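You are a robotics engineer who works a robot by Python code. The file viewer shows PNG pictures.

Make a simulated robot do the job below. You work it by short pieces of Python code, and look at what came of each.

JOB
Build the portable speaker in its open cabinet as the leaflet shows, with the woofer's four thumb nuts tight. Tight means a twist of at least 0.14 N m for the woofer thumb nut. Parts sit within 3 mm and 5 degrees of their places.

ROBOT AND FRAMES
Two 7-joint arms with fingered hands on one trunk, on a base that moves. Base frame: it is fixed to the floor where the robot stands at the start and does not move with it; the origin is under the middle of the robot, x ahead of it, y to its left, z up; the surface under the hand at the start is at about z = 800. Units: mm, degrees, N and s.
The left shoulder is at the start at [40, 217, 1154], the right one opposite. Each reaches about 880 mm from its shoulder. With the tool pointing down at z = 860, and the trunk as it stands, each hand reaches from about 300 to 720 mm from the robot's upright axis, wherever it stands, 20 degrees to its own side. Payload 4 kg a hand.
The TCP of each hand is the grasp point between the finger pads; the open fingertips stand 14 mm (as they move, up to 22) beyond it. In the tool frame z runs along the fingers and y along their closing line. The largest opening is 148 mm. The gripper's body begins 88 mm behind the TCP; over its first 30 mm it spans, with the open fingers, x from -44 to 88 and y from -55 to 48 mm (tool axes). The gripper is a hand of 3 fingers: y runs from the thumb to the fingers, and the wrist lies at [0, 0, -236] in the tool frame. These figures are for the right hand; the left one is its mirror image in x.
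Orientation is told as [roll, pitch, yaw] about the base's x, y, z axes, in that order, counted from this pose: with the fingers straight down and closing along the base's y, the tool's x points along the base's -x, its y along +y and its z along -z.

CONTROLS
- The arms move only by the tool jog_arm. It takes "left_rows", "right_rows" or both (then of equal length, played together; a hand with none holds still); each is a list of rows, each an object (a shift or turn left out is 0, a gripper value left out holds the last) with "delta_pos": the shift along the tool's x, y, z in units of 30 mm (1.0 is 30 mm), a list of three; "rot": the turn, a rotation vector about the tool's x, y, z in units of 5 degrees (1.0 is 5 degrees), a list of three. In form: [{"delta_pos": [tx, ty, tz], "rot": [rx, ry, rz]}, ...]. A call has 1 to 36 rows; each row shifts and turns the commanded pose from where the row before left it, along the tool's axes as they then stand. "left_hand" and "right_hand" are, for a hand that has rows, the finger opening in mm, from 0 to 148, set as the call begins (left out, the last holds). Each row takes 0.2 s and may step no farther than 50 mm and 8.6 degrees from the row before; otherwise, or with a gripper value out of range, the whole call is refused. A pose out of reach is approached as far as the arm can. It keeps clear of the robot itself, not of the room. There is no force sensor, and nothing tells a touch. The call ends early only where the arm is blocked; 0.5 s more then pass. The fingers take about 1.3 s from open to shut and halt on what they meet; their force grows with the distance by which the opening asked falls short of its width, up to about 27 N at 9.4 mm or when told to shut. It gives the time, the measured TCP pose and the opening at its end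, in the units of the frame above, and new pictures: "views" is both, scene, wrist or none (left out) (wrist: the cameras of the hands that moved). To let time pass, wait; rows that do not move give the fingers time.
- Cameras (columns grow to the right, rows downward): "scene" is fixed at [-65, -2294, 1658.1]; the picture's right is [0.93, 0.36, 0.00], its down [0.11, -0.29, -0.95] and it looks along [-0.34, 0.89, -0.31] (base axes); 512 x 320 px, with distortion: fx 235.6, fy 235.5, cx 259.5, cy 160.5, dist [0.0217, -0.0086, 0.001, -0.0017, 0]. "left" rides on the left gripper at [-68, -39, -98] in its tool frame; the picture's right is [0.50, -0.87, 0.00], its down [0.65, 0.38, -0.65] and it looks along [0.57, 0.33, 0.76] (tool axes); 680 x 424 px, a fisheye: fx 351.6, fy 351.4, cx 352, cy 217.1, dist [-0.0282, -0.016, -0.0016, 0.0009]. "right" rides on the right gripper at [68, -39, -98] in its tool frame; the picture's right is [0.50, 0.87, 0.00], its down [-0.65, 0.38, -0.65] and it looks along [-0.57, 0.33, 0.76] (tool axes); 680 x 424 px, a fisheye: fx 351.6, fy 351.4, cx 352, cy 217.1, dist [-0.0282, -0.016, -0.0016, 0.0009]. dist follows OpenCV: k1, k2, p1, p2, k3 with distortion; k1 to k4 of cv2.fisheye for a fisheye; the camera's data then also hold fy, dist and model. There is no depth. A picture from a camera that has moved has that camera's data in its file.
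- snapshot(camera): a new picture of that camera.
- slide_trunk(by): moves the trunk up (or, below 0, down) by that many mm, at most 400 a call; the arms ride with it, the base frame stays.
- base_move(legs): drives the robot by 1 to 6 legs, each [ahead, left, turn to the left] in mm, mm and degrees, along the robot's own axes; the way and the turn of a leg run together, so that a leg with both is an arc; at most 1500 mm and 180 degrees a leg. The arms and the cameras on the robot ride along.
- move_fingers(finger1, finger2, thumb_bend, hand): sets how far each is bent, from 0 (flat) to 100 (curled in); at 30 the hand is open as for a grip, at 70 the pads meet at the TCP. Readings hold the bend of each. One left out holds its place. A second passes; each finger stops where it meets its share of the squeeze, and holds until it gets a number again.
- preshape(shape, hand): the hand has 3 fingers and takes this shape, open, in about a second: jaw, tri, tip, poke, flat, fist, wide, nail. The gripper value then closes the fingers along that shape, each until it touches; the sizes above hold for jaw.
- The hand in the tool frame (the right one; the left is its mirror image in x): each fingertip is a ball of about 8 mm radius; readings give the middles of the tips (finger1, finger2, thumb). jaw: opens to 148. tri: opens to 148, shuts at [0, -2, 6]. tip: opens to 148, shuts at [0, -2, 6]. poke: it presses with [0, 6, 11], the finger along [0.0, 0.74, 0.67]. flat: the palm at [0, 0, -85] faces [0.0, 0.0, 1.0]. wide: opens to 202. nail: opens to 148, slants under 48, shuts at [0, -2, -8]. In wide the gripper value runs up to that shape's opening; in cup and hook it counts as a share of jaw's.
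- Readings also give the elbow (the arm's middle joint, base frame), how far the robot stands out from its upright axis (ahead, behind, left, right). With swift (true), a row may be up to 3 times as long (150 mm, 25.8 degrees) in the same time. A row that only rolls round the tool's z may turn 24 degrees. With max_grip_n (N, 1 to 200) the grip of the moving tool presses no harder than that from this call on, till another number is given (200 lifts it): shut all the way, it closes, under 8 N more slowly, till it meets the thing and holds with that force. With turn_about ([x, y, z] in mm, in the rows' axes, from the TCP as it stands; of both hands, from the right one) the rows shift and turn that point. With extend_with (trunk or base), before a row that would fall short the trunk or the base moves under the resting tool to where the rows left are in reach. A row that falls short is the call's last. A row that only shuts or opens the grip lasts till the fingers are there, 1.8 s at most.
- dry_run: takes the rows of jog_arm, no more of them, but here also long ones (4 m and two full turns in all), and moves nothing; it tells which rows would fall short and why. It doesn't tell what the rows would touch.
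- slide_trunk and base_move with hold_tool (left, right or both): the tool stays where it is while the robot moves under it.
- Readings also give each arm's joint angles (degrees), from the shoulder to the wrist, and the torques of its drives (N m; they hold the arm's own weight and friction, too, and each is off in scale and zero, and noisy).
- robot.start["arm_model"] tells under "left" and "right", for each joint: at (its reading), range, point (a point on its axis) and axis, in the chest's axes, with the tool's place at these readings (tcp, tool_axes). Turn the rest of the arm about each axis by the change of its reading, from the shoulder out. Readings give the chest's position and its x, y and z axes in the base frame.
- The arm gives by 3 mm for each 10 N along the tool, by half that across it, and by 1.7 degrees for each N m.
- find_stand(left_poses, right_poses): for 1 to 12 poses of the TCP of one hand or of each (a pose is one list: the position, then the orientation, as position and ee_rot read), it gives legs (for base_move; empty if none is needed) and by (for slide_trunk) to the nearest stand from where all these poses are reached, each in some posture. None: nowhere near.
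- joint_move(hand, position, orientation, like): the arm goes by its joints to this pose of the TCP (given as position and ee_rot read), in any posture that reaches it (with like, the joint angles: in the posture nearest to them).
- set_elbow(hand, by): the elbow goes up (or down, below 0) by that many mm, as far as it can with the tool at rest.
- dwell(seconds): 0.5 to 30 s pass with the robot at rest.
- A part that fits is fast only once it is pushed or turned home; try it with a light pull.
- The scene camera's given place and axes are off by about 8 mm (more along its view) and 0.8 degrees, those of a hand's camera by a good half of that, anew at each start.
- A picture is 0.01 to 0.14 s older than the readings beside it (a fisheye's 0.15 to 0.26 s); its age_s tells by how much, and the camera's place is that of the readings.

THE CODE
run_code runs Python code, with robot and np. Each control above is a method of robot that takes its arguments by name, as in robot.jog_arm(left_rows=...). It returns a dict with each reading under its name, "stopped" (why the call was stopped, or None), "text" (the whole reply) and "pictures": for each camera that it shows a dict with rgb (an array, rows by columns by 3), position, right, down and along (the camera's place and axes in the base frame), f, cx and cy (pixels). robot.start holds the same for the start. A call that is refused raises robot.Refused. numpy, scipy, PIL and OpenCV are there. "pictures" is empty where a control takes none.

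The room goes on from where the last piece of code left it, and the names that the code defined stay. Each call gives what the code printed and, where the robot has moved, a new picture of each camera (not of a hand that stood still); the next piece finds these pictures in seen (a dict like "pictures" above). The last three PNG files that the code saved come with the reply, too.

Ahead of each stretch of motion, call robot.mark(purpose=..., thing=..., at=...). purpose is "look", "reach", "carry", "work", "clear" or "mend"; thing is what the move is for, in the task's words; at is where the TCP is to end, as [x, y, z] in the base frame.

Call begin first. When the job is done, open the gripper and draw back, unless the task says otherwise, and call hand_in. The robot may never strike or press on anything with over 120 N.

Request:
begin()

```text
The code runs in /workdir/runs/start0.
clock: 0.0
left_position: [510.8, 302.5, 1114.2]
left_ee_rot: [0.1, 0.0, -0.1]
left_grip_width: 147.8
left_shape: jaw
left_bend: [30.0, 30.0, 30.0]
left_fingertips: [[-71.0, 41.3, 6.8], [71.6, 40.9, 6.2], [0.5, -82.0, 6.1]]
left_joint angles: [123.5, 45.2, -107.2, 86.6, -109.6, 122.1, -92.5]
left_joint torques: [16.11, -3.45, 6.97, -1.08, -0.16, -0.08, 0.22]
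left_elbow: [272.8, 457.4, 1300.9]
right_position: [379.1, -53.9, 1120.0]
right_ee_rot: [0.0, 0.1, 0.1]
right_grip_width: 148.0
right_shape: jaw
right_bend: [30.0, 30.0, 30.0]
right_fingertips: [[70.5, 41.0, 5.9], [-70.4, 40.8, 5.8], [-0.1, -81.5, 6.1]]
right_joint angles: [108.6, 21.1, -73.3, 110.3, -113.6, 132.5, 136.4]
right_joint torques: [12.31, -0.48, 5.89, -1.15, -0.09, -0.08, -0.05]
right_elbow: [369.5, -322.1, 1276.2]
trunk travel left (down, up): [-325.0, 181.0]
robot x, y, heading: [1.1, 0.1, -0.2]
stands out: [605.0, 276.0, 532.0, 386.0]
chest position: [5.5, 0.4, 1152.5]
chest axes: [[1.0, 0.0, -0.0045], [0.0, 1.0, -0.001], [0.0045, 0.001, 1.0]]
at 0 s; pictures: scene, right, left
```

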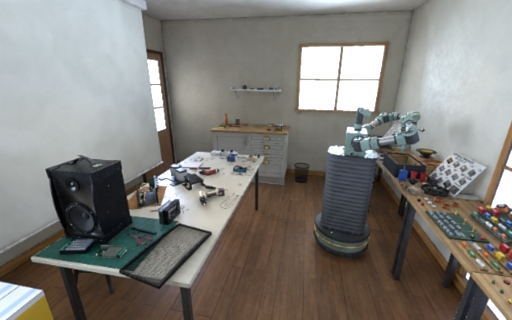

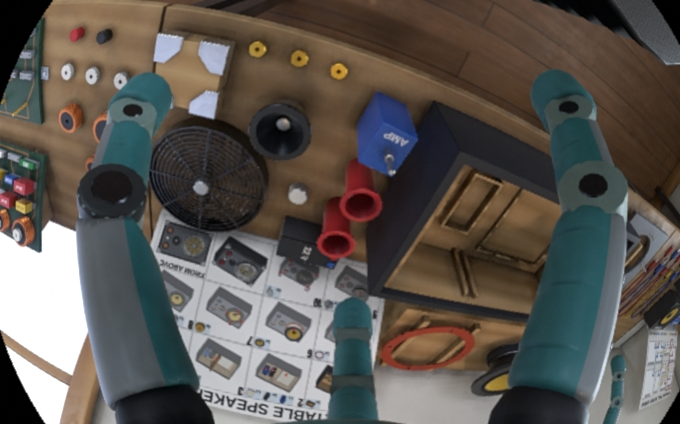

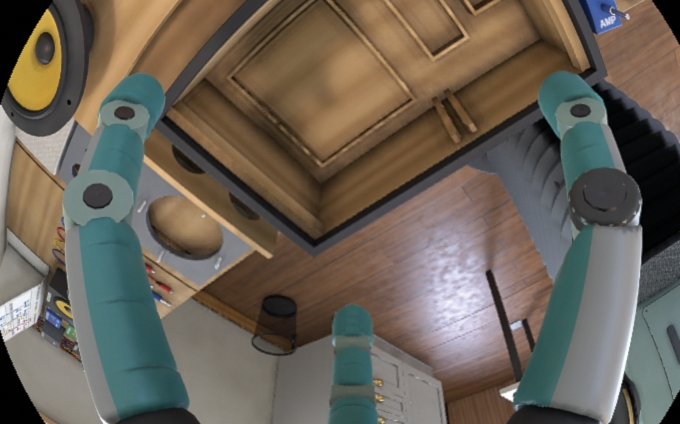

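```python
import numpy as np, cv2, os, json
from PIL import Image
print(os.getcwd())
st=robot.start
for k,v in st.items():
    if k not in('pictures','text'): print(k, v)
for c,p in st['pictures'].items():
    print(c,{k:v for k,v in p.items() if k!='rgb'})
def save(name,rgb,scale=2,crop=None):
    a=rgb
    if crop is not None:
        x0,y0,x1,y1=crop; a=a[y0:y1,x0:x1]
    a=cv2.resize(a,None,fx=scale,fy=scale,interpolation=cv2.INTER_CUBIC)
    Image.fromarray(a).save(name)
P=st['pictures']
save('a.png',P['right']['rgb'][::-1,::-1].copy(),2.5)
save('b.png',P['left']['rgb'],2.5)
save('c.png',P['scene']['rgb'],6,(330,90,512,260))
```

```text
/workdir/runs/start0
stopped None
clock 0.0
left_position [510.8, 302.5, 1114.2]
left_ee_rot [0.1, 0.0, -0.1]
left_grip_width 147.8
left_shape jaw
left_bend [30.0, 30.0, 30.0]
left_fingertips [[-71.0, 41.3, 6.8], [71.6, 40.9, 6.2], [0.5, -82.0, 6.1]]
left_joint angles [123.5, 45.2, -107.2, 86.6, -109.6, 122.1, -92.5]
left_joint torques [16.11, -3.45, 6.97, -1.08, -0.16, -0.08, 0.22]
left_elbow [272.8, 457.4, 1300.9]
right_position [379.1, -53.9, 1120.0]
right_ee_rot [0.0, 0.1, 0.1]
right_grip_width 148.0
right_shape jaw
right_bend [30.0, 30.0, 30.0]
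right_fingertips [[70.5, 41.0, 5.9], [-70.4, 40.8, 5.8], [-0.1, -81.5, 6.1]]
right_joint angles [108.6, 21.1, -73.3, 110.3, -113.6, 132.5, 136.4]
right_joint torques [12.31, -0.48, 5.89, -1.15, -0.09, -0.08, -0.05]
right_elbow [369.5, -322.1, 1276.2]
trunk travel left (down, up) [-325.0, 181.0]
robot x, y, heading [1.1, 0.1, -0.2]
stands out [605.0, 276.0, 532.0, 386.0]
chest position [5.5, 0.4, 1152.5]
chest axes [[1.0, 0.0, -0.0045], [0.0, 1.0, -0.001], [0.0045, 0.001, 1.0]]
arm_model {'left': {'at': [123.5, 45.21, -107.16, 86.63, -109.62, 122.09, -92.52], 'range': [[-66.0, 170.0], [-23.0, 147.0], [-147.0, 147.0], [2.0, 144.0], [-164.0, 164.0], [-164.0, 164.0], [-172.0, 172.0]], 'point': [[34.8, 145.3, 1.1], [34.8, 215.4, 1.2], [99.0, 293.1, 44.2], [270.6, 454.2, 148.4], [354.5, 420.7, 173.6], [498.3, 301.6, 202.6], [498.7, 301.7, 147.6]], 'axis': [[0.0, -1.0, -0.001], [-0.5557, -0.0008, 0.8314], [-0.5857, -0.7093, -0.3922], [0.3569, 0.2088, -0.9105], [-0.7609, 0.6304, -0.1537], [-0.0423, 0.8645, 0.5009], [-0.0083, -0.0012, 1.0]], 'slides': [False, False, False, False, False, False, False], 'tcp': [500.2, 301.9, -33.1], 'tool_axes': [[-1.0, -0.0001, -0.0083], [-0.0001, 1.0, 0.0012], [0.0083, 0.0012, -1.0]]}, 'right': {'at': [108.64, 21.15, -73.26, 110.29, -113.57, 132.47, 136.4], 'range': [[-66.0, 170.0], [-23.0, 147.0], [-147.0, 147.0], [2.0, 144.0], [-164.0, 164.0], [-164.0, 164.0], [-172.0, 172.0]], 'point': [[34.8, -147.5, 0.8], [34.8, -217.7, 0.8], [131.5, -257.3, 33.8], [364.1, -322.7, 122.6], [383.7, -238.0, 157.9], [367.3, -56.2, 206.4], [367.7, -56.2, 151.4]], 'axis': [[0.0, -1.0, -0.001], [0.3239, 0.0009, -0.9461], [0.8824, -0.3611, 0.3017], [-0.4085, -0.2694, 0.8721], [-0.0869, 0.9626, 0.2567], [-0.6232, 0.5978, -0.5043], [0.0077, 0.0012, -1.0]], 'slides': [False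, False, False, False, False, False, False], 'tcp': [369.1, -55.9, -29.3], 'tool_axes': [[-1.0, 0.0, -0.0077], [0.0, 1.0, 0.0012], [0.0077, 0.0012, -1.0]]}}
scene {'position': array([  -65. , -2294. ,  1658.1]), 'right': array([0.9335, 0.3585, 0.    ]), 'down': array([ 0.1128, -0.2937, -0.9492]), 'along': array([-0.3403,  0.8861, -0.3146]), 'f': 235.6, 'cx': 259.5, 'cy': 160.5, 'fy': 235.5, 'dist': array([ 0.0217, -0.0086,  0.001 , -0.0017,  0.    ]), 'model': 'radial', 'age_s': 0.101}
right {'position': array([ 311.2,  -93.9, 1217.8]), 'right': array([-5.003e-01,  8.658e-01, -3.000e-04]), 'down': array([0.6556, 0.379 , 0.6531]), 'along': array([ 0.5656,  0.3266, -0.7572]), 'f': 351.6, 'cx': 352.0, 'cy': 217.1, 'fy': 351.4, 'dist': array([-0.0282, -0.016 , -0.0016,  0.0009]), 'model': 'fisheye', 'age_s': 0.171}
left {'position': array([ 579.3,  264.6, 1210.6]), 'right': array([-0.4994, -0.8664,  0.0014]), 'down': array([-0.6547,  0.3786,  0.6542]), 'along': array([-0.5673,  0.3258, -0.7563]), 'f': 351.6, 'cx': 352.0, 'cy': 217.1, 'fy': 351.4, 'dist': array([-0.0282, -0.016 , -0.0016,  0.0009]), 'model': 'fisheye', 'age_s': 0.225}
at 0 s; pictures: a.png, b.png, c.png
```

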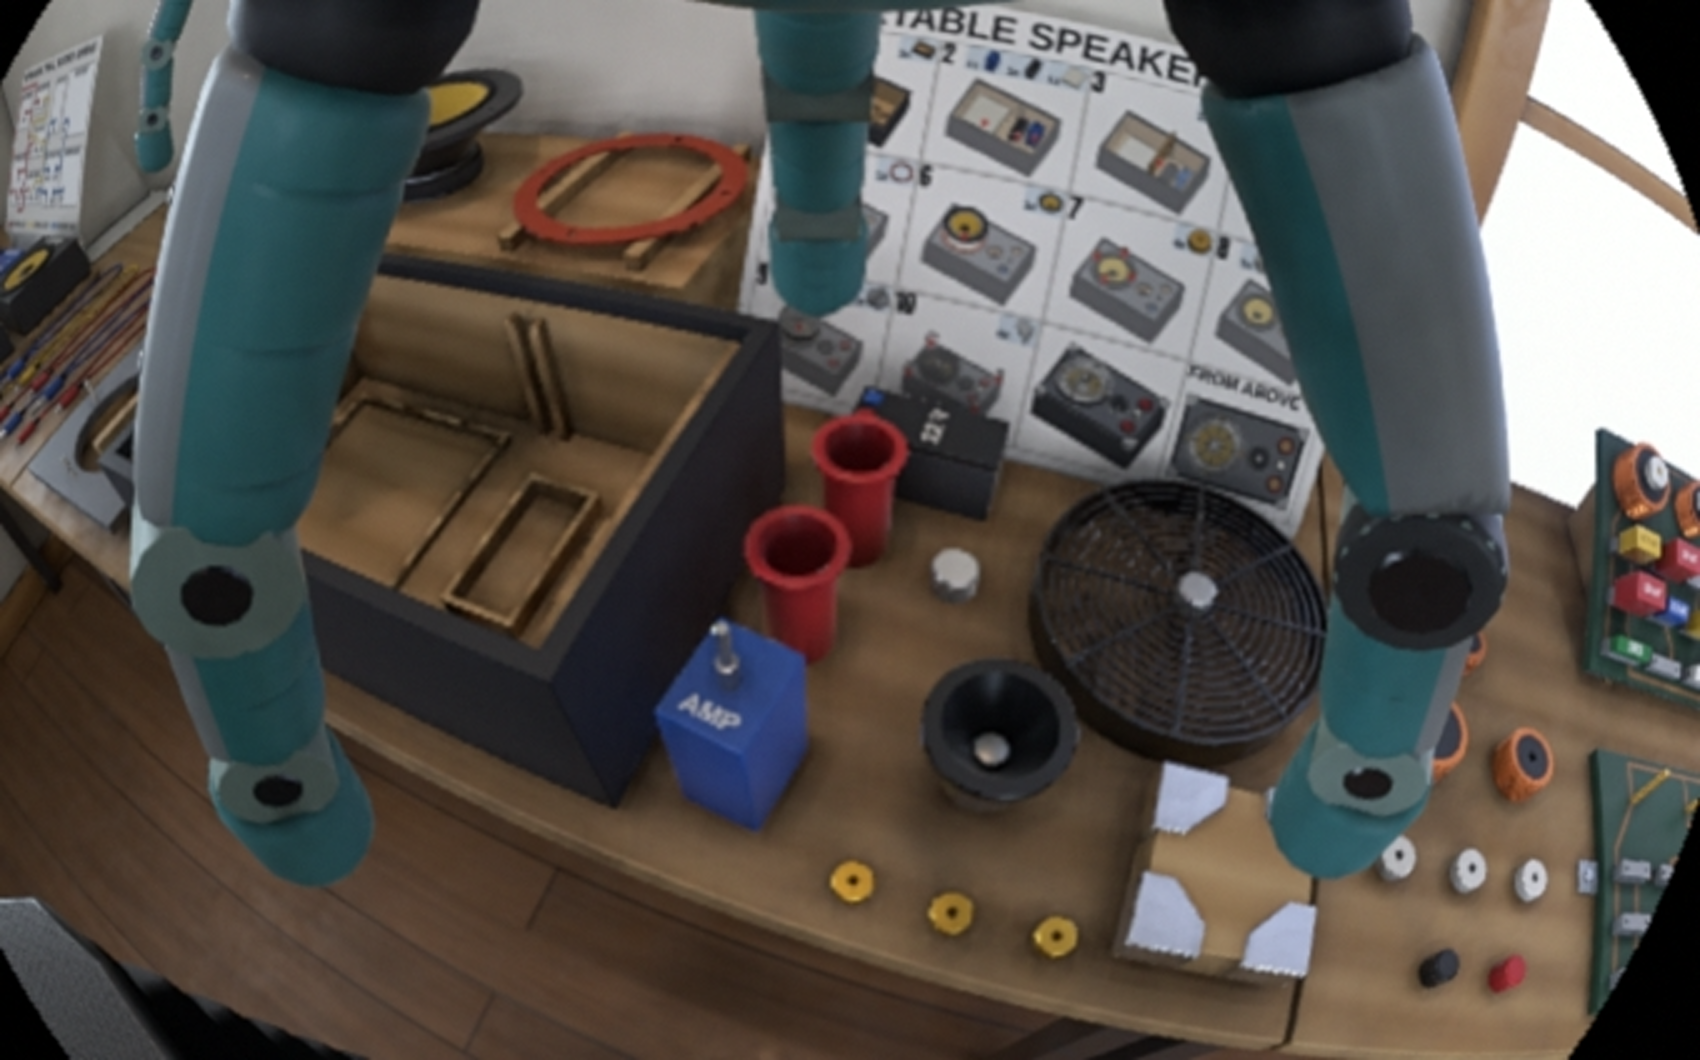

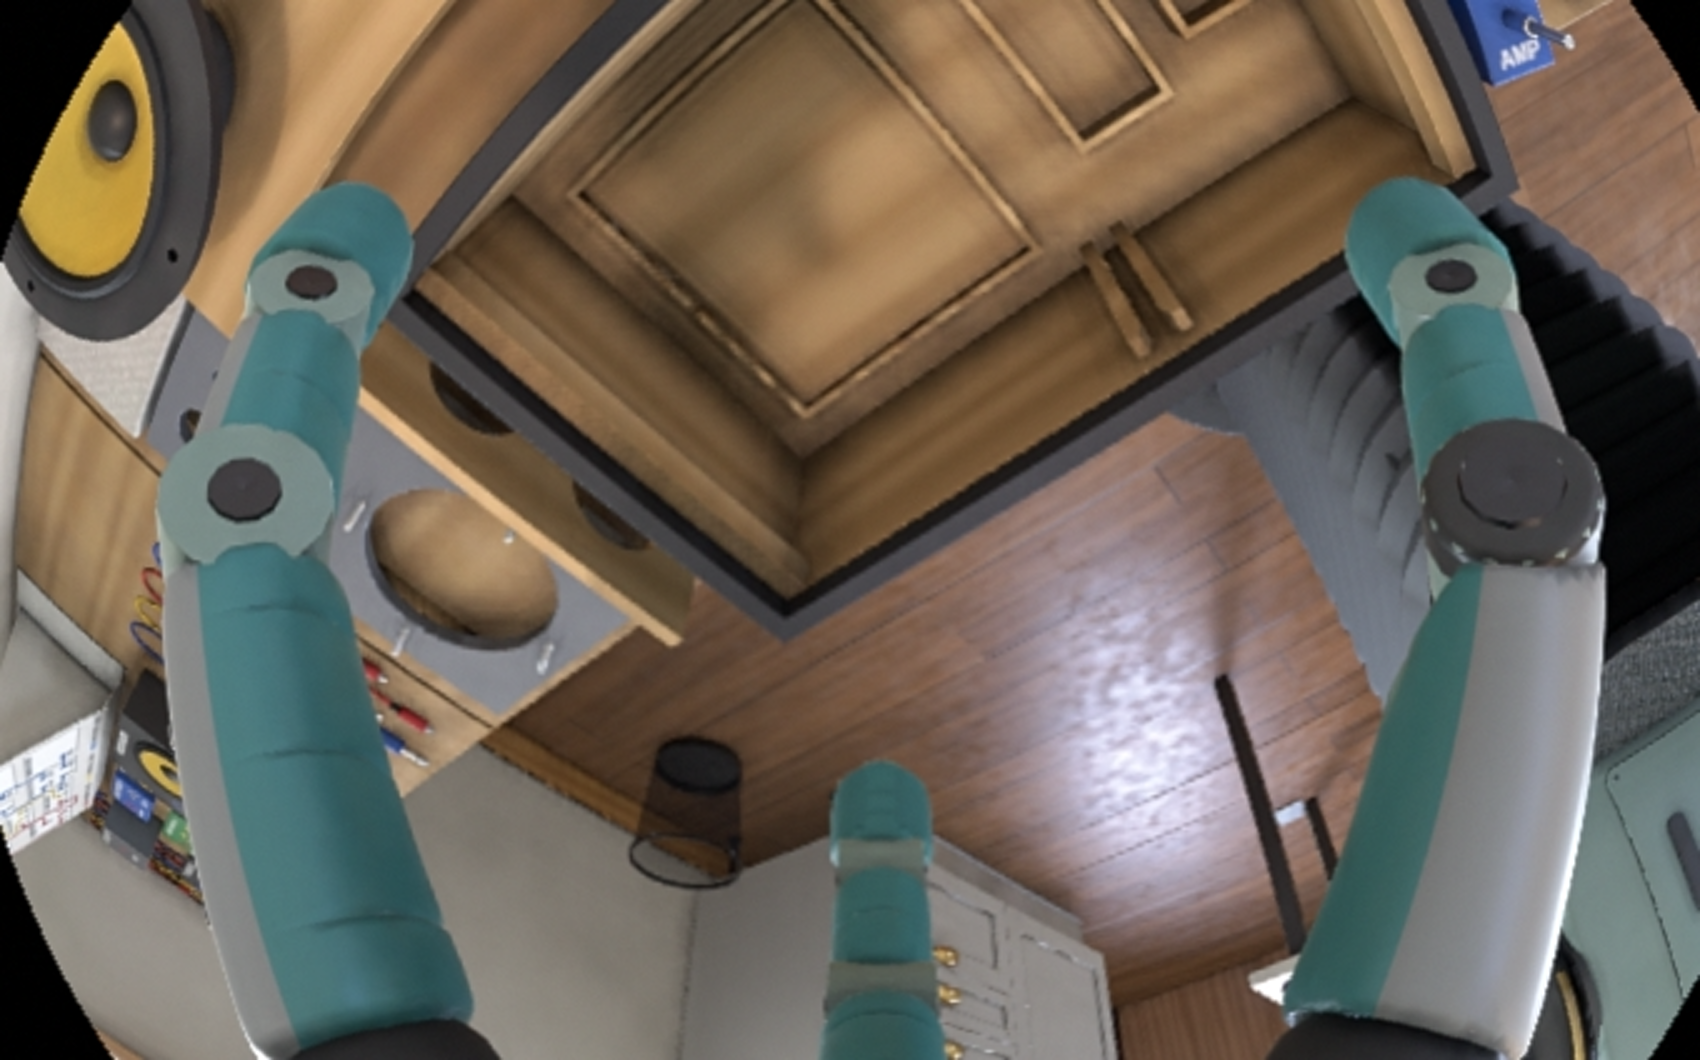

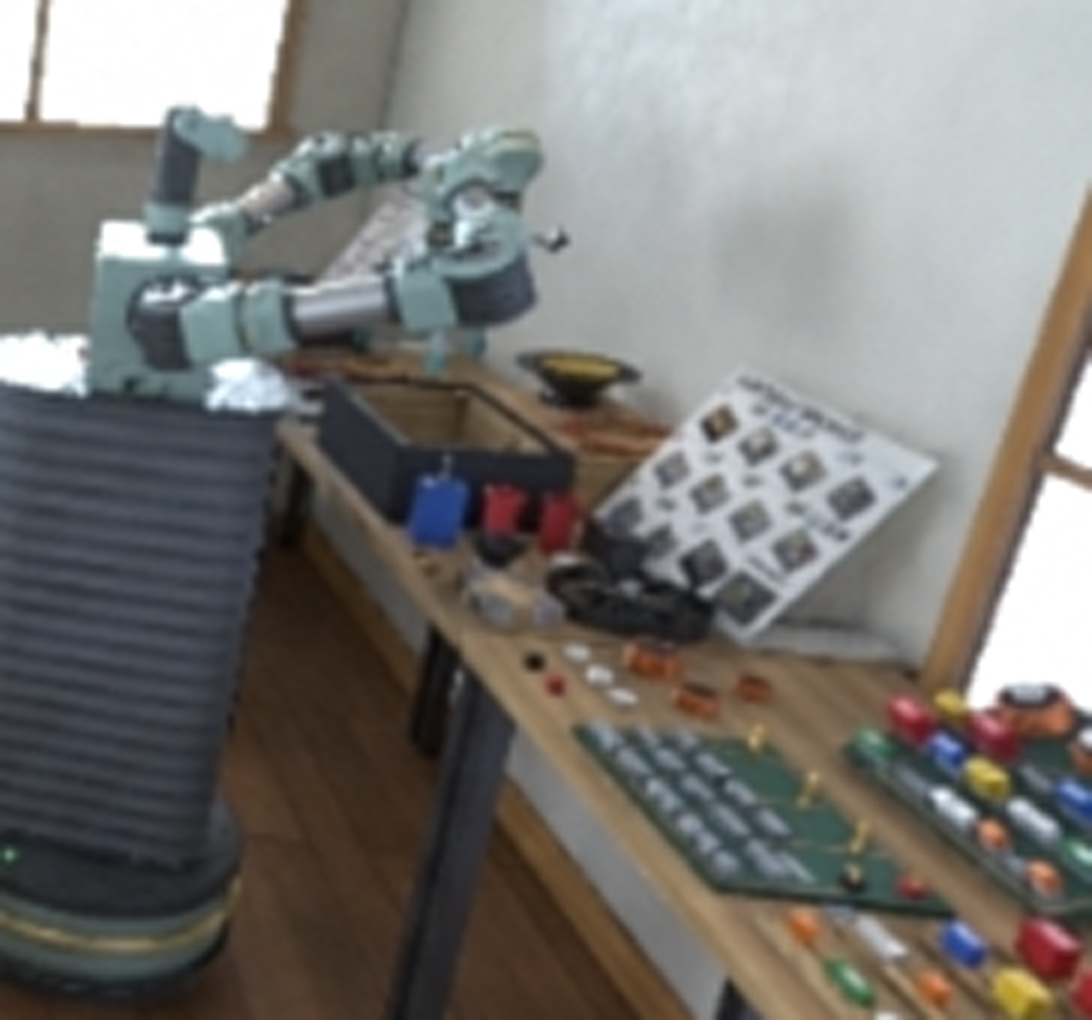

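```python
lib = r'''
import numpy as np, cv2, pickle
from PIL import Image, ImageDraw
from scipy.spatial.transform import Rotation as Rot
from scipy.optimize import least_squares
def camR(c): return np.stack([np.array(c['right']),np.array(c['down']),np.array(c['along'])],1)
def proj(c,P):
    P=np.asarray(P,float); sh=P.shape[:-1]; P=P.reshape(-1,3)
    q=(P-np.array(c['position']))@camR(c)
    d=c['dist']
    if c['model']=='fisheye':
        r=np.hypot(q[:,0],q[:,1])+1e-12; th=np.arctan2(r,q[:,2])
        thc=np.minimum(th,1.45)
        td=thc*(1+d[0]*thc**2+d[1]*thc**4+d[2]*thc**6+d[3]*thc**8)+(th-thc)*5
        x=td*q[:,0]/r; y=td*q[:,1]/r
    else:
        a=q[:,0]/q[:,2]; b=q[:,1]/q[:,2]; r2=a*a+b*b
        k=1+d[0]*r2+d[1]*r2**2+d[4]*r2**3
        x=a*k+2*d[2]*a*b+d[3]*(r2+2*a*a); y=b*k+d[2]*(r2+2*b*b)+2*d[3]*a*b
    return np.stack([c['f']*x+c['cx'],c['fy']*y+c['cy']],-1).reshape(sh+(2,))
def ray(c,uv):
    uv=np.asarray(uv,float); sh=uv.shape[:-1]; uv=uv.reshape(-1,2)
    x=(uv[:,0]-c['cx'])/c['f']; y=(uv[:,1]-c['cy'])/c['fy']; d=c['dist']
    if c['model']=='fisheye':
        td=np.hypot(x,y)+1e-12; th=td.copy()
        for i in range(20):
            f=th*(1+d[0]*th**2+d[1]*th**4+d[2]*th**6+d[3]*th**8)-td
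            g=1+3*d[0]*th**2+5*d[1]*th**4+7*d[2]*th**6+9*d[3]*th**8
            th-=f/g
        q=np.stack([np.sin(th)*x/td,np.sin(th)*y/td,np.cos(th)],1)
    else:
        K=np.array([[c['f'],0,c['cx']],[0,c['fy'],c['cy']],[0,0,1.]])
        p=cv2.undistortPoints(uv[:,None,:],K,np.array(d))[:,0]
        q=np.c_[p,np.ones(len(p))]; q/=np.linalg.norm(q,axis=1)[:,None]
    return (q@camR(c).T).reshape(sh+(3,))
def onz(c,uv,z):
    r=ray(c,uv); o=np.array(c['position']); t=(z-o[2])/r[...,2]
    return o+r*t[...,None]
def onplane(c,uv,p0,n):
    r=ray(c,uv); o=np.array(c['position']); t=((np.array(p0)-o)@n)/(r@n)
    return o+r*t[...,None]
def tri(obs):
    A=np.zeros((3,3)); b=np.zeros(3)
    for c,uv in obs:
        r=ray(c,uv); M=np.eye(3)-np.outer(r,r); A+=M; b+=M@np.array(c['position'])
    X=np.linalg.solve(A,b)
    s=least_squares(lambda X:np.concatenate([proj(c,X)-np.array(uv) for c,uv in obs]),X)
    return s.x, np.round(s.fun,1)
def sample(c,P,interp=cv2.INTER_CUBIC):
    uv=proj(c,P).astype(np.float32)
    return cv2.remap(c['rgb'],uv[...,0],uv[...,1],interp)
def gam(a,g):
    if g==1: return a
    return (255*(np.clip(a,0,255)/255.)**g).astype(np.uint8)
def ortho(c,z,xr,yr,s=2,grid=50,name=None,g=1,marks=()):
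    # picture: up = +x, left = +y
    xs=xr[1]-(np.arange(int((xr[1]-xr[0])*s))+.5)/s; ys=yr[1]-(np.arange(int((yr[1]-yr[0])*s))+.5)/s
    Y,X=np.meshgrid(ys,xs)
    im=np.ascontiguousarray(gam(sample(c,np.stack([X,Y,np.full_like(X,z)],-1)),g)).astype(np.uint8)
    if grid:
        ov=im.copy()
        for x in np.arange(np.ceil(xr[0]/grid)*grid,xr[1],grid):
            r=int((xr[1]-x)*s); cv2.line(ov,(0,r),(im.shape[1],r),(0,255,255),1)
        for y in np.arange(np.ceil(yr[0]/grid)*grid,yr[1],grid):
            r=int((yr[1]-y)*s); cv2.line(ov,(r,0),(r,im.shape[0]),(0,255,255),1)
        im=cv2.addWeighted(im,.75,ov,.25,0)
        for x in np.arange(np.ceil(xr[0]/grid)*grid,xr[1],grid):
            r=int((xr[1]-x)*s); cv2.putText(im,'%d'%x,(2,r-2),0,.4,(0,255,255),1,cv2.LINE_AA)
        for y in np.arange(np.ceil(yr[0]/grid)*grid,yr[1],grid):
            r=int((yr[1]-y)*s); cv2.putText(im,'%d'%y,(r+2,12),0,.4,(0,255,255),1,cv2.LINE_AA)
    for m in marks:
        m=np.atleast_2d(m); pts=np.stack([(yr[1]-m[:,1])*s-.5,(xr[1]-m[:,0])*s-.5],1)
        if len(pts)==1: cv2.drawMarker(im,tuple(np.round(pts[0]).astype(int).tolist()),(0,255,0),cv2.MARKER_CROSS,10,1)
        else: cv2.polylines(im,[np.round(pts*16).astype(np.int32)],False,(0,255,0),1,cv2.LINE_AA,4)
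    if name: Image.fromarray(im).save(name)
    return im
def crop(c,box,s=6,name=None,g=1,marks=(),grid=20):
    x0,y0,x1,y1=box
    us=x0+(np.arange(int((x1-x0)*s)))/s; vs=y0+(np.arange(int((y1-y0)*s)))/s
    U,V=np.meshgrid(us,vs)
    im=np.ascontiguousarray(gam(cv2.remap(c['rgb'],U.astype(np.float32),V.astype(np.float32),cv2.INTER_CUBIC),g)).astype(np.uint8)
    if grid:
        for u in np.arange(np.ceil(x0/grid)*grid,x1,grid):
            r=int((u-x0)*s); cv2.line(im,(r,0),(r,8),(0,255,255),1); cv2.putText(im,'%d'%u,(r+2,18),0,.4,(0,255,255),1,cv2.LINE_AA)
            for v in np.arange(np.ceil(y0/grid)*grid,y1,grid):
                cv2.drawMarker(im,(r,int((v-y0)*s)),(0,255,255),cv2.MARKER_CROSS,5,1)
        for v in np.arange(np.ceil(y0/grid)*grid,y1,grid):
            r=int((v-y0)*s); cv2.line(im,(0,r),(8,r),(0,255,255),1); cv2.putText(im,'%d'%v,(10,r+4),0,.4,(0,255,255),1,cv2.LINE_AA)
    for m in marks:
        pts=(proj(c,np.atleast_2d(m))-[x0,y0])*s
        if len(pts)==1: cv2.drawMarker(im,tuple(np.round(pts[0]).astype(int).tolist()),(0,255,0),cv2.MARKER_CROSS,10,1)
        else: cv2.polylines(im,[np.round(pts*16).astype(np.int32)],False,(0,255,0),1,cv2.LINE_AA,4)
    if name: Image.fromarray(im).save(name)
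    return im
def view(c,target,fov=40,size=(1200,900),up=(0,0,1),name=None,g=1):
    a=np.array(target,float)-c['position']; a/=np.linalg.norm(a)
    r=np.cross(a,up); r/=np.linalg.norm(r); d=np.cross(a,r)
    f=size[0]/2/np.tan(np.radians(fov/2))
    U,V=np.meshgrid((np.arange(size[0])-size[0]/2)/f,(np.arange(size[1])-size[1]/2)/f)
    im=gam(sample(c,c['position']+100*(a+U[...,None]*r+V[...,None]*d)),g).astype(np.uint8)
    if name: Image.fromarray(im).save(name)
    return im
def circ(c,r,n=48,z=None):
    t=np.linspace(0,2*np.pi,n); return np.stack([c[0]+r*np.cos(t),c[1]+r*np.sin(t),np.full(n,c[2] if z is None else z)],1)
R0=np.diag([-1.,1,-1])
def rpy2R(o): return Rot.from_euler('xyz',o,degrees=True).as_matrix()@R0
def R2rpy(R): return Rot.from_matrix(R@R0.T).as_euler('xyz',degrees=True)
'''
open('lib.py','w').write(lib); exec(lib)
def snap(cam,n=6):
    ps=[robot.snapshot(camera=cam) for i in range(n)]
    c=dict(ps[-1]['pictures'][cam]); c['rgb']=np.mean([p['pictures'][cam]['rgb'] for p in ps],0).round().astype(np.uint8)
    return c,ps[-1]
r0,s=snap('right'); print(s.keys()); print(s['text'])
l0,_=snap('left'); s0,_=snap('scene')
ortho(r0,800,(250,900),(-500,400),1.6,name='a.png')
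ortho(l0,800,(250,900),(-100,900),1.5,name='b.png')
view(r0,onz(r0,[260,330],850),fov=50,size=(1400,1100),name='c.png');
```

```text
dict_keys(['stopped', 'text', 'taken', 'pictures'])
taken
at 0 s; pictures: a.png, b.png, c.png
```

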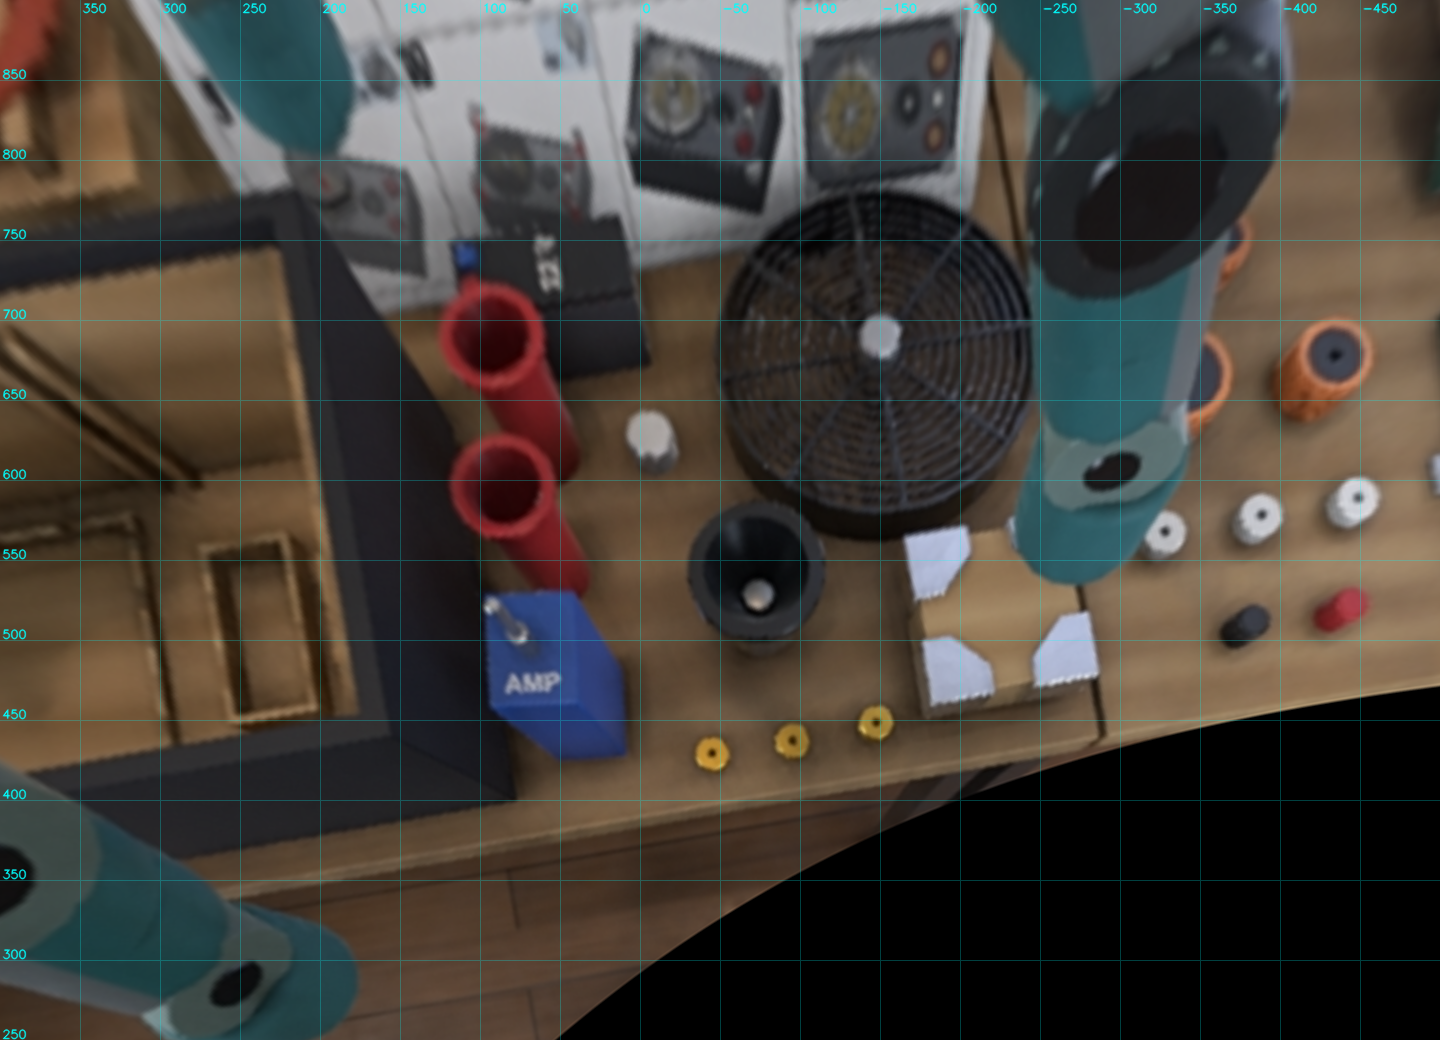

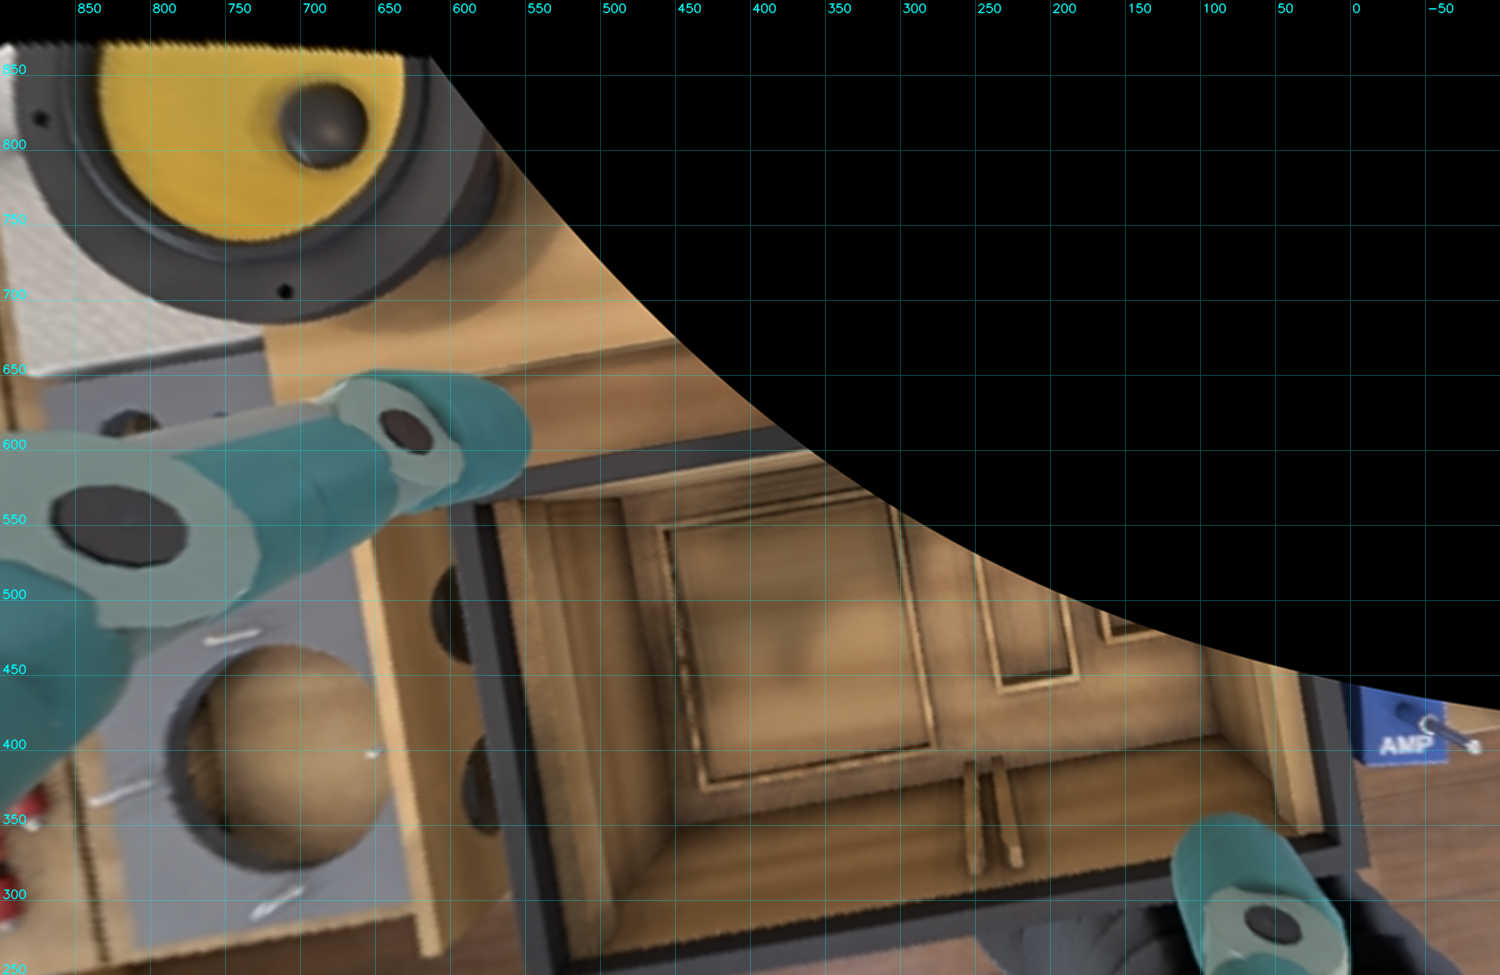

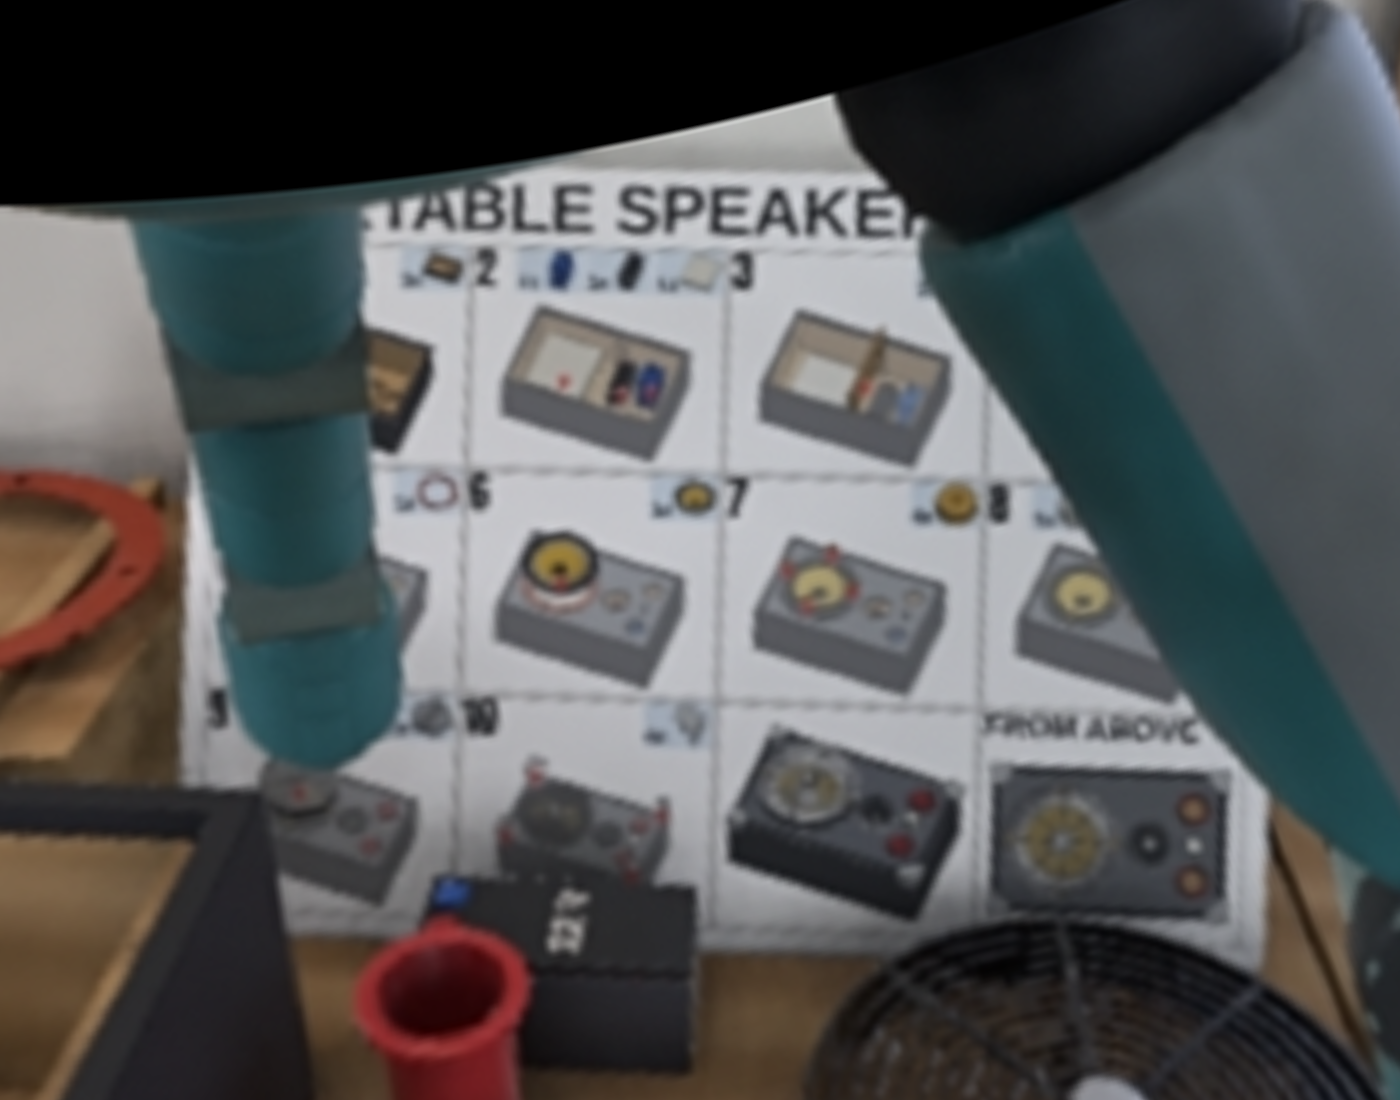

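```python
lib2=r'''
from scipy.spatial.transform import Slerp
AM=robot.start['arm_model']
def fk_chest(h,q,full=False):
    m=AM[h]; R=np.eye(3); t=np.zeros(3); pts=[]
    for i in range(7):
        a=np.array(m['axis'][i]); a=a/np.linalg.norm(a); p=np.array(m['point'][i])
        pts.append(R@p+t)
        Ri=Rot.from_rotvec(a*np.radians(q[i]-m['at'][i])).as_matrix()
        t=R@(p-Ri@p)+t; R=R@Ri
    Rt=R@np.array(m['tool_axes']).T; P=R@np.array(m['tcp'])+t
    return (P,Rt,np.array(pts)) if full else (P,Rt)
def chest(rd=None):
    rd=rd or S
    return np.array(rd['chest position']),np.array(rd['chest axes']).T
def ik(h,p,R,q0=None,ch=None,w=0.02):
    cp,cR=ch or chest(); q0=np.array(S[h+'_joint angles'] if q0 is None else q0,float)
    pl=cR.T@(np.array(p)-cp); Rl=cR.T@R; rg=np.array(AM[h]['range'])
    def f(q):
        P,Rt=fk_chest(h,q); return np.r_[P-pl,Rot.from_matrix(Rt@Rl.T).as_rotvec()*300,w*(q-q0)]
    s=least_squares(f,np.clip(q0,rg[:,0]+2.01,rg[:,1]-2.01),bounds=(rg[:,0]+2,rg[:,1]-2))
    return np.round(s.x,1),round(float(np.linalg.norm(s.fun[:6])),1)
S=dict(robot.start)
def meas(h,rd=None):
    rd=rd or S
    return np.array(rd[h+'_position'],float),rpy2R(rd[h+'_ee_rot'])
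def upd(r):
    for k,v in r.items():
        if k!='pictures': S[k]=v
    return r
def Rz(a): return Rot.from_euler('z',a,degrees=True).as_matrix()
def down(yaw,tilt=0,az=0):
    # fingers down, turned by yaw; then leaned so that the fingers point toward azimuth az by tilt
    ax=np.array([np.sin(np.radians(az)),-np.cos(np.radians(az)),0])
    return Rot.from_rotvec(ax*np.radians(tilt)).as_matrix()@Rz(yaw)@R0
def poses2rows(p0,R0_,poses):
    rows=[]; p,R=p0,R0_
    for P,Q in poses:
        rows.append({'delta_pos':(R.T@(P-p)/30).tolist(),'rot':(np.degrees(Rot.from_matrix(R.T@Q).as_rotvec())/5).tolist()}); p,R=P,Q
    return rows
def plan(p0,Rs,wps,v=40,w=8,blend=40,n=None,ease=True):
    ps=[np.array(p0,float)]+[np.array(a[0],float) for a in wps]; Rl=[Rs]
    for a in wps: Rl.append(Rl[-1] if a[1] is None else a[1])
    # dense path in units of rows
    L=[max(np.linalg.norm(ps[i+1]-ps[i])/v,np.degrees(Rot.from_matrix(Rl[i].T@Rl[i+1]).magnitude())/w,1e-3) for i in range(len(wps))]
    T=np.r_[0,np.cumsum(L)]; sl=Slerp(T,Rot.from_matrix(np.array(Rl))); ps=np.array(ps)
    lin=lambda t:np.array([np.interp(t,T,ps[:,k]) for k in range(3)])
    def pos(t):
        for i in range(1,len(T)-1):
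            d0=np.linalg.norm(ps[i]-ps[i-1])+1e-9; d1=np.linalg.norm(ps[i+1]-ps[i])+1e-9
            a=L[i-1]*min(.5,blend/d0); b=L[i]*min(.5,blend/d1)
            if T[i]-a<t<T[i]+b:
                s=(t-T[i]+a)/(a+b); return (1-s)**2*lin(T[i]-a)+2*s*(1-s)*ps[i]+s*s*lin(T[i]+b)
        return lin(t)
    if n is None: n=int(np.ceil(T[-1]-1e-6))+(2 if ease and T[-1]>1.5 else 0)
    n=max(n,1); wt=np.ones(n)
    if ease and n>=4: wt[0]=wt[-1]=.35; wt[1]=wt[-2]=.75
    ts=np.minimum(np.cumsum(wt)/wt.sum()*T[-1],T[-1])
    return [(pos(t),sl(t).as_matrix()) for t in ts]
CMD={h:meas(h) for h in('left','right')}
def dry(h,wps,**k):
    ps=plan(*CMD[h],wps,**k); rows=poses2rows(*CMD[h],ps)
    if len(rows)>36: rows=poses2rows(*CMD[h],plan(*CMD[h],wps,n=36))
    r=robot.dry_run(**{h+'_rows':rows}); print(len(ps),'rows:',r['text']); return r
def tcam(h,p,R):
    sx=1 if h=='right' else -1
    c=dict(robot.start['pictures'][h]); p0,Q0=meas(h,robot.start)
    M=R@Q0.T; c['position']=p+M@(c['position']-p0)
    for k in('right','down','along'): c[k]=M@c[k]
    return c
'''
open('lib2.py','w').write(lib2); exec(lib2)
for h in('left','right'):
    P_,R_=fk_chest(h,S[h+'_joint angles']); cp,cR=chest(); print(cp+cR@P_, meas(h)[0], R2rpy(cR@R_))
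# leaflet corners
print(tri([(r0,[680-1298/2.5,424-530/2.5]),(s0,[453.8,197])]))
print(tri([(r0,[680-725/2.5,424-632/2.5]),(l0,[1568/2.5,42/2.5])]))
print(tri([(r0,[680-555/2.5,424-680/2.5]),(l0,[1517/2.5,188/2.5])]))
dry('right',[([620,-40,1080],down(-20,15,10))])
```

```text
[ 505.5272966   302.35529129 1116.71331177] [ 510.8  302.5 1114.2] [ 0.01422325 -0.17432714  0.06235769]
[ 374.34923093  -55.4280828  1121.11420597] [ 379.1  -53.9 1120. ] [-0.06009157 -0.14257296  0.02172834]
(array([ 754.23556116, -201.88215561,  821.8796873 ]), array([ 0.2, -0.4,  1.2, -1.2]))
(array([456.70090629,  31.17814331, 931.52101309]), array([-1.6,  0.7, -1.2,  1.8]))
(array([402.94548728,  76.6037759 , 930.52272725]), array([-0.9,  0.2, -0.5,  0.9]))
9 rows: every row is in reach
right fingertips at the last pose, as now bent (base frame): [[569.0, 22.0, 1065.0], [698.0, -27.0, 1097.0], [593.0, -118.0, 1065.0]]
at 0 s; pictures: scene
```

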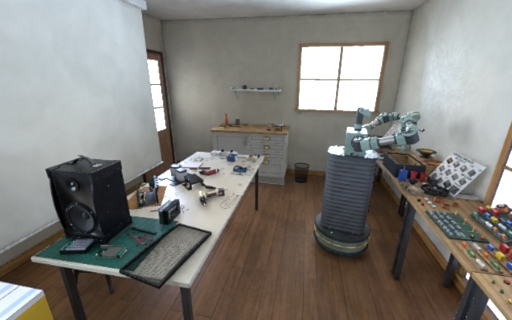

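```python
# leaflet plane estimate
tl=onz(s0,[453,151.7],1020); 
print(tri([(r0,[680-950/2.5,424-52/2.5]),(s0,[330+775/6,90+400/6])]))
print(tri([(r0,[680-1098/2.5,424-385/2.5]),(s0,[330+702/6,90+562/6])]))
print(tri([(r0,[680-1240/2.5,424-450/2.5]),(s0,[330+745/6,90+598/6])]))
print(tri([(r0,[680-1150/2.5,424-160/2.5]),(s0,[330+800/6,90+472/6])]))
print(tri([(r0,[680-1003/2.5,424-125/2.5]),(s0,[330+757/6,90+446/6])]))
print(tri([(r0,[680-980/2.5,424-255/2.5]),(s0,[330+708/6,90+491/6])]))
print(onz(r0,[680-1298/2.5,424-535/2.5],800),onz(r0,[680-785/2.5,424-402/2.5],800))
```

```text
(array([ 827.77068512,  108.84908127, 1036.71855402]), array([-0. ,  0.5, -0.7,  2.2]))
(array([749.06756783, -41.64270006, 873.54347838]), array([ 0.2, -0.5,  1.6, -1.9]))
(array([ 764.34153066, -142.73308341,  856.66812904]), array([ 0.1, -0.2,  0.7, -0.8]))
(array([ 825.29521692,  -30.45005792, 1000.06755449]), array([ 0. , -0.1,  0.2, -0.5]))
(array([ 805.40959846,   61.16909061, 1002.46193575]), array([ 0. , -0.1,  0.1, -0.2]))
(array([760.50086038,  51.40406838, 930.7591811 ]), array([ 0. , -0. ,  0.1, -0.1]))
[ 775.07355557 -208.70732764  800.        ] [704.83648282 162.2636197  800.        ]
at 0 s; pictures: none, as the robot has not moved
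```

```python
lib3=r'''
LOG=[]; PICS={}
def show(r,hs=('left','right')):
    if r.get('stopped'): print('STOPPED:',r['stopped'])
    for h in hs:
        p,R=meas(h); e=p-CMD[h][0]; er=np.degrees(Rot.from_matrix(R@CMD[h][1].T).as_rotvec())
        print(h,p,S[h+'_ee_rot'],'err',e.round(1),er.round(1),'w',S[h+'_grip_width'],'bend',S[h+'_bend'],'\n  q',S[h+'_joint angles'],'tq',S[h+'_joint torques'])
    print('clock',S['clock'],'chest',S['chest position'],'base',S['robot x, y, heading'])
def run(poses,grip=None,quiet=False,**kw):
    # poses: {hand:[(p,R),...]}
    n=max(len(v) for v in poses.values()); a={}
    for h,ps in poses.items():
        ps=list(ps)+[ps[-1]]*(n-len(ps)); a[h+'_rows']=poses2rows(*CMD[h],ps)
    for h,g in (grip or {}).items(): a[h+'_hand']=g
    r=upd(robot.jog_arm(**a,**kw)); LOG.append(r['text'])
    for h,ps in poses.items():
        CMD[h]=(np.array(ps[-1][0]),ps[-1][1])
    if not quiet or r.get('stopped'): show(r,tuple(poses))
    if r.get('stopped'):
        print(r['text'][:600])
        for h in poses: CMD[h]=meas(h)
    return r
def go(h,wps,grip=None,v=40,w=8,blend=40,n=None,pre=0,post=0,**kw):
    ps=[CMD[h]]*pre+plan(*CMD[h],wps,v=v,w=w,blend=blend,n=n); ps=ps+[ps[-1]]*post
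    while len(ps)>36:
        r=run({h:ps[:36]},None if grip is None else {h:grip},quiet=True,**kw); ps=ps[36:]
        if r.get('stopped'): return r
    return run({h:ps},None if grip is None else {h:grip},**kw)
def go2(L,Rr,grip=None,v=40,w=8,blend=40,**kw):
    n=max(len(plan(*CMD['left'],L,v=v,w=w)),len(plan(*CMD['right'],Rr,v=v,w=w)))
    return run({'left':plan(*CMD['left'],L,v=v,w=w,blend=blend,n=n),'right':plan(*CMD['right'],Rr,v=v,w=w,blend=blend,n=n)},grip,**kw)
def pic(h,name,n=5):
    robot.snapshot(camera=h)
    c,_=snap(h,n); c['hand']=h; c['name']=name
    if h!='scene': c['tcp']=meas(h); c['q']=S[h+'_joint angles']; c['tips']=S[h+'_fingertips']
    c['raw']={k:np.array(c[k]) for k in('position','right','down','along')}
    PICS[name]=c; pickle.dump(c,open('pic_%s.pkl'%name,'wb'))
    if 'fixcam' in globals() and h!='scene': fixcam(c)
    return c
'''
open('lib3.py','w').write(lib3); exec(lib3)
for nm,c,h in(('r0',r0,'right'),('l0',l0,'left'),('s0',s0,'scene')):
    c['hand']=h;c['name']=nm; c['raw']={k:np.array(c[k]) for k in('position','right','down','along')}
    if h!='scene': c['tcp']=meas(h); c['tips']=S[h+'_fingertips']
    PICS[nm]=c
tp=np.array([668,-30,1040.]); tR=down(-20,24,10)
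c=tcam('right',tp,tR); print(c['position'])
print(proj(c,[[705,162,800],[775,-209,800],[850,188,1060],[920,-183,1060]]))
print(ik('right',tp,tR))
r=dry('right',[(tp,tR)])
if 'every row' in r['text']:
    robot.mark(purpose='look',thing='leaflet',at=tp.tolist())
    go('right',[(tp,tR)])
    r1=pic('right','r1')
    save('a.png',r1['rgb'][::-1,::-1].copy(),2.5)
```

```text
[ 557.92393042  -49.88478645 1097.12358685]
[[528.40007746  32.82773061]
 [169.03781011  38.0749224 ]
 [531.40913708 320.38603636]
 [167.63065774 320.12017658]]
(array([  96.7,   11.3,  -82. ,   67.9, -136.5,  102. ,  134.7]), 0.0)
10 rows: every row is in reach
right fingertips at the last pose, as now bent (base frame): [[620.0, 33.0, 1020.0], [743.0, -18.0, 1070.0], [645.0, -107.0, 1020.0]]
right [ 666.4  -31.7 1041. ] [12.4, -20.8, -22.3] err [-1.6 -1.7  1. ] [-0.2 -0.1 -0.1] w 148.0 bend [30.0, 30.0, 30.0] 
  q [96.8, 12.4, -81.2, 70.4, -137.8, 103.5, 135.2] tq [17.35, 0.25, 6.71, 1.19, -0.38, -0.27, 0.05]
clock 3.5 chest [6.7, 1.4, 1153.4] base [1.1, 0.1, -0.2]
at 3 s; pictures: scene, right, a.png
```

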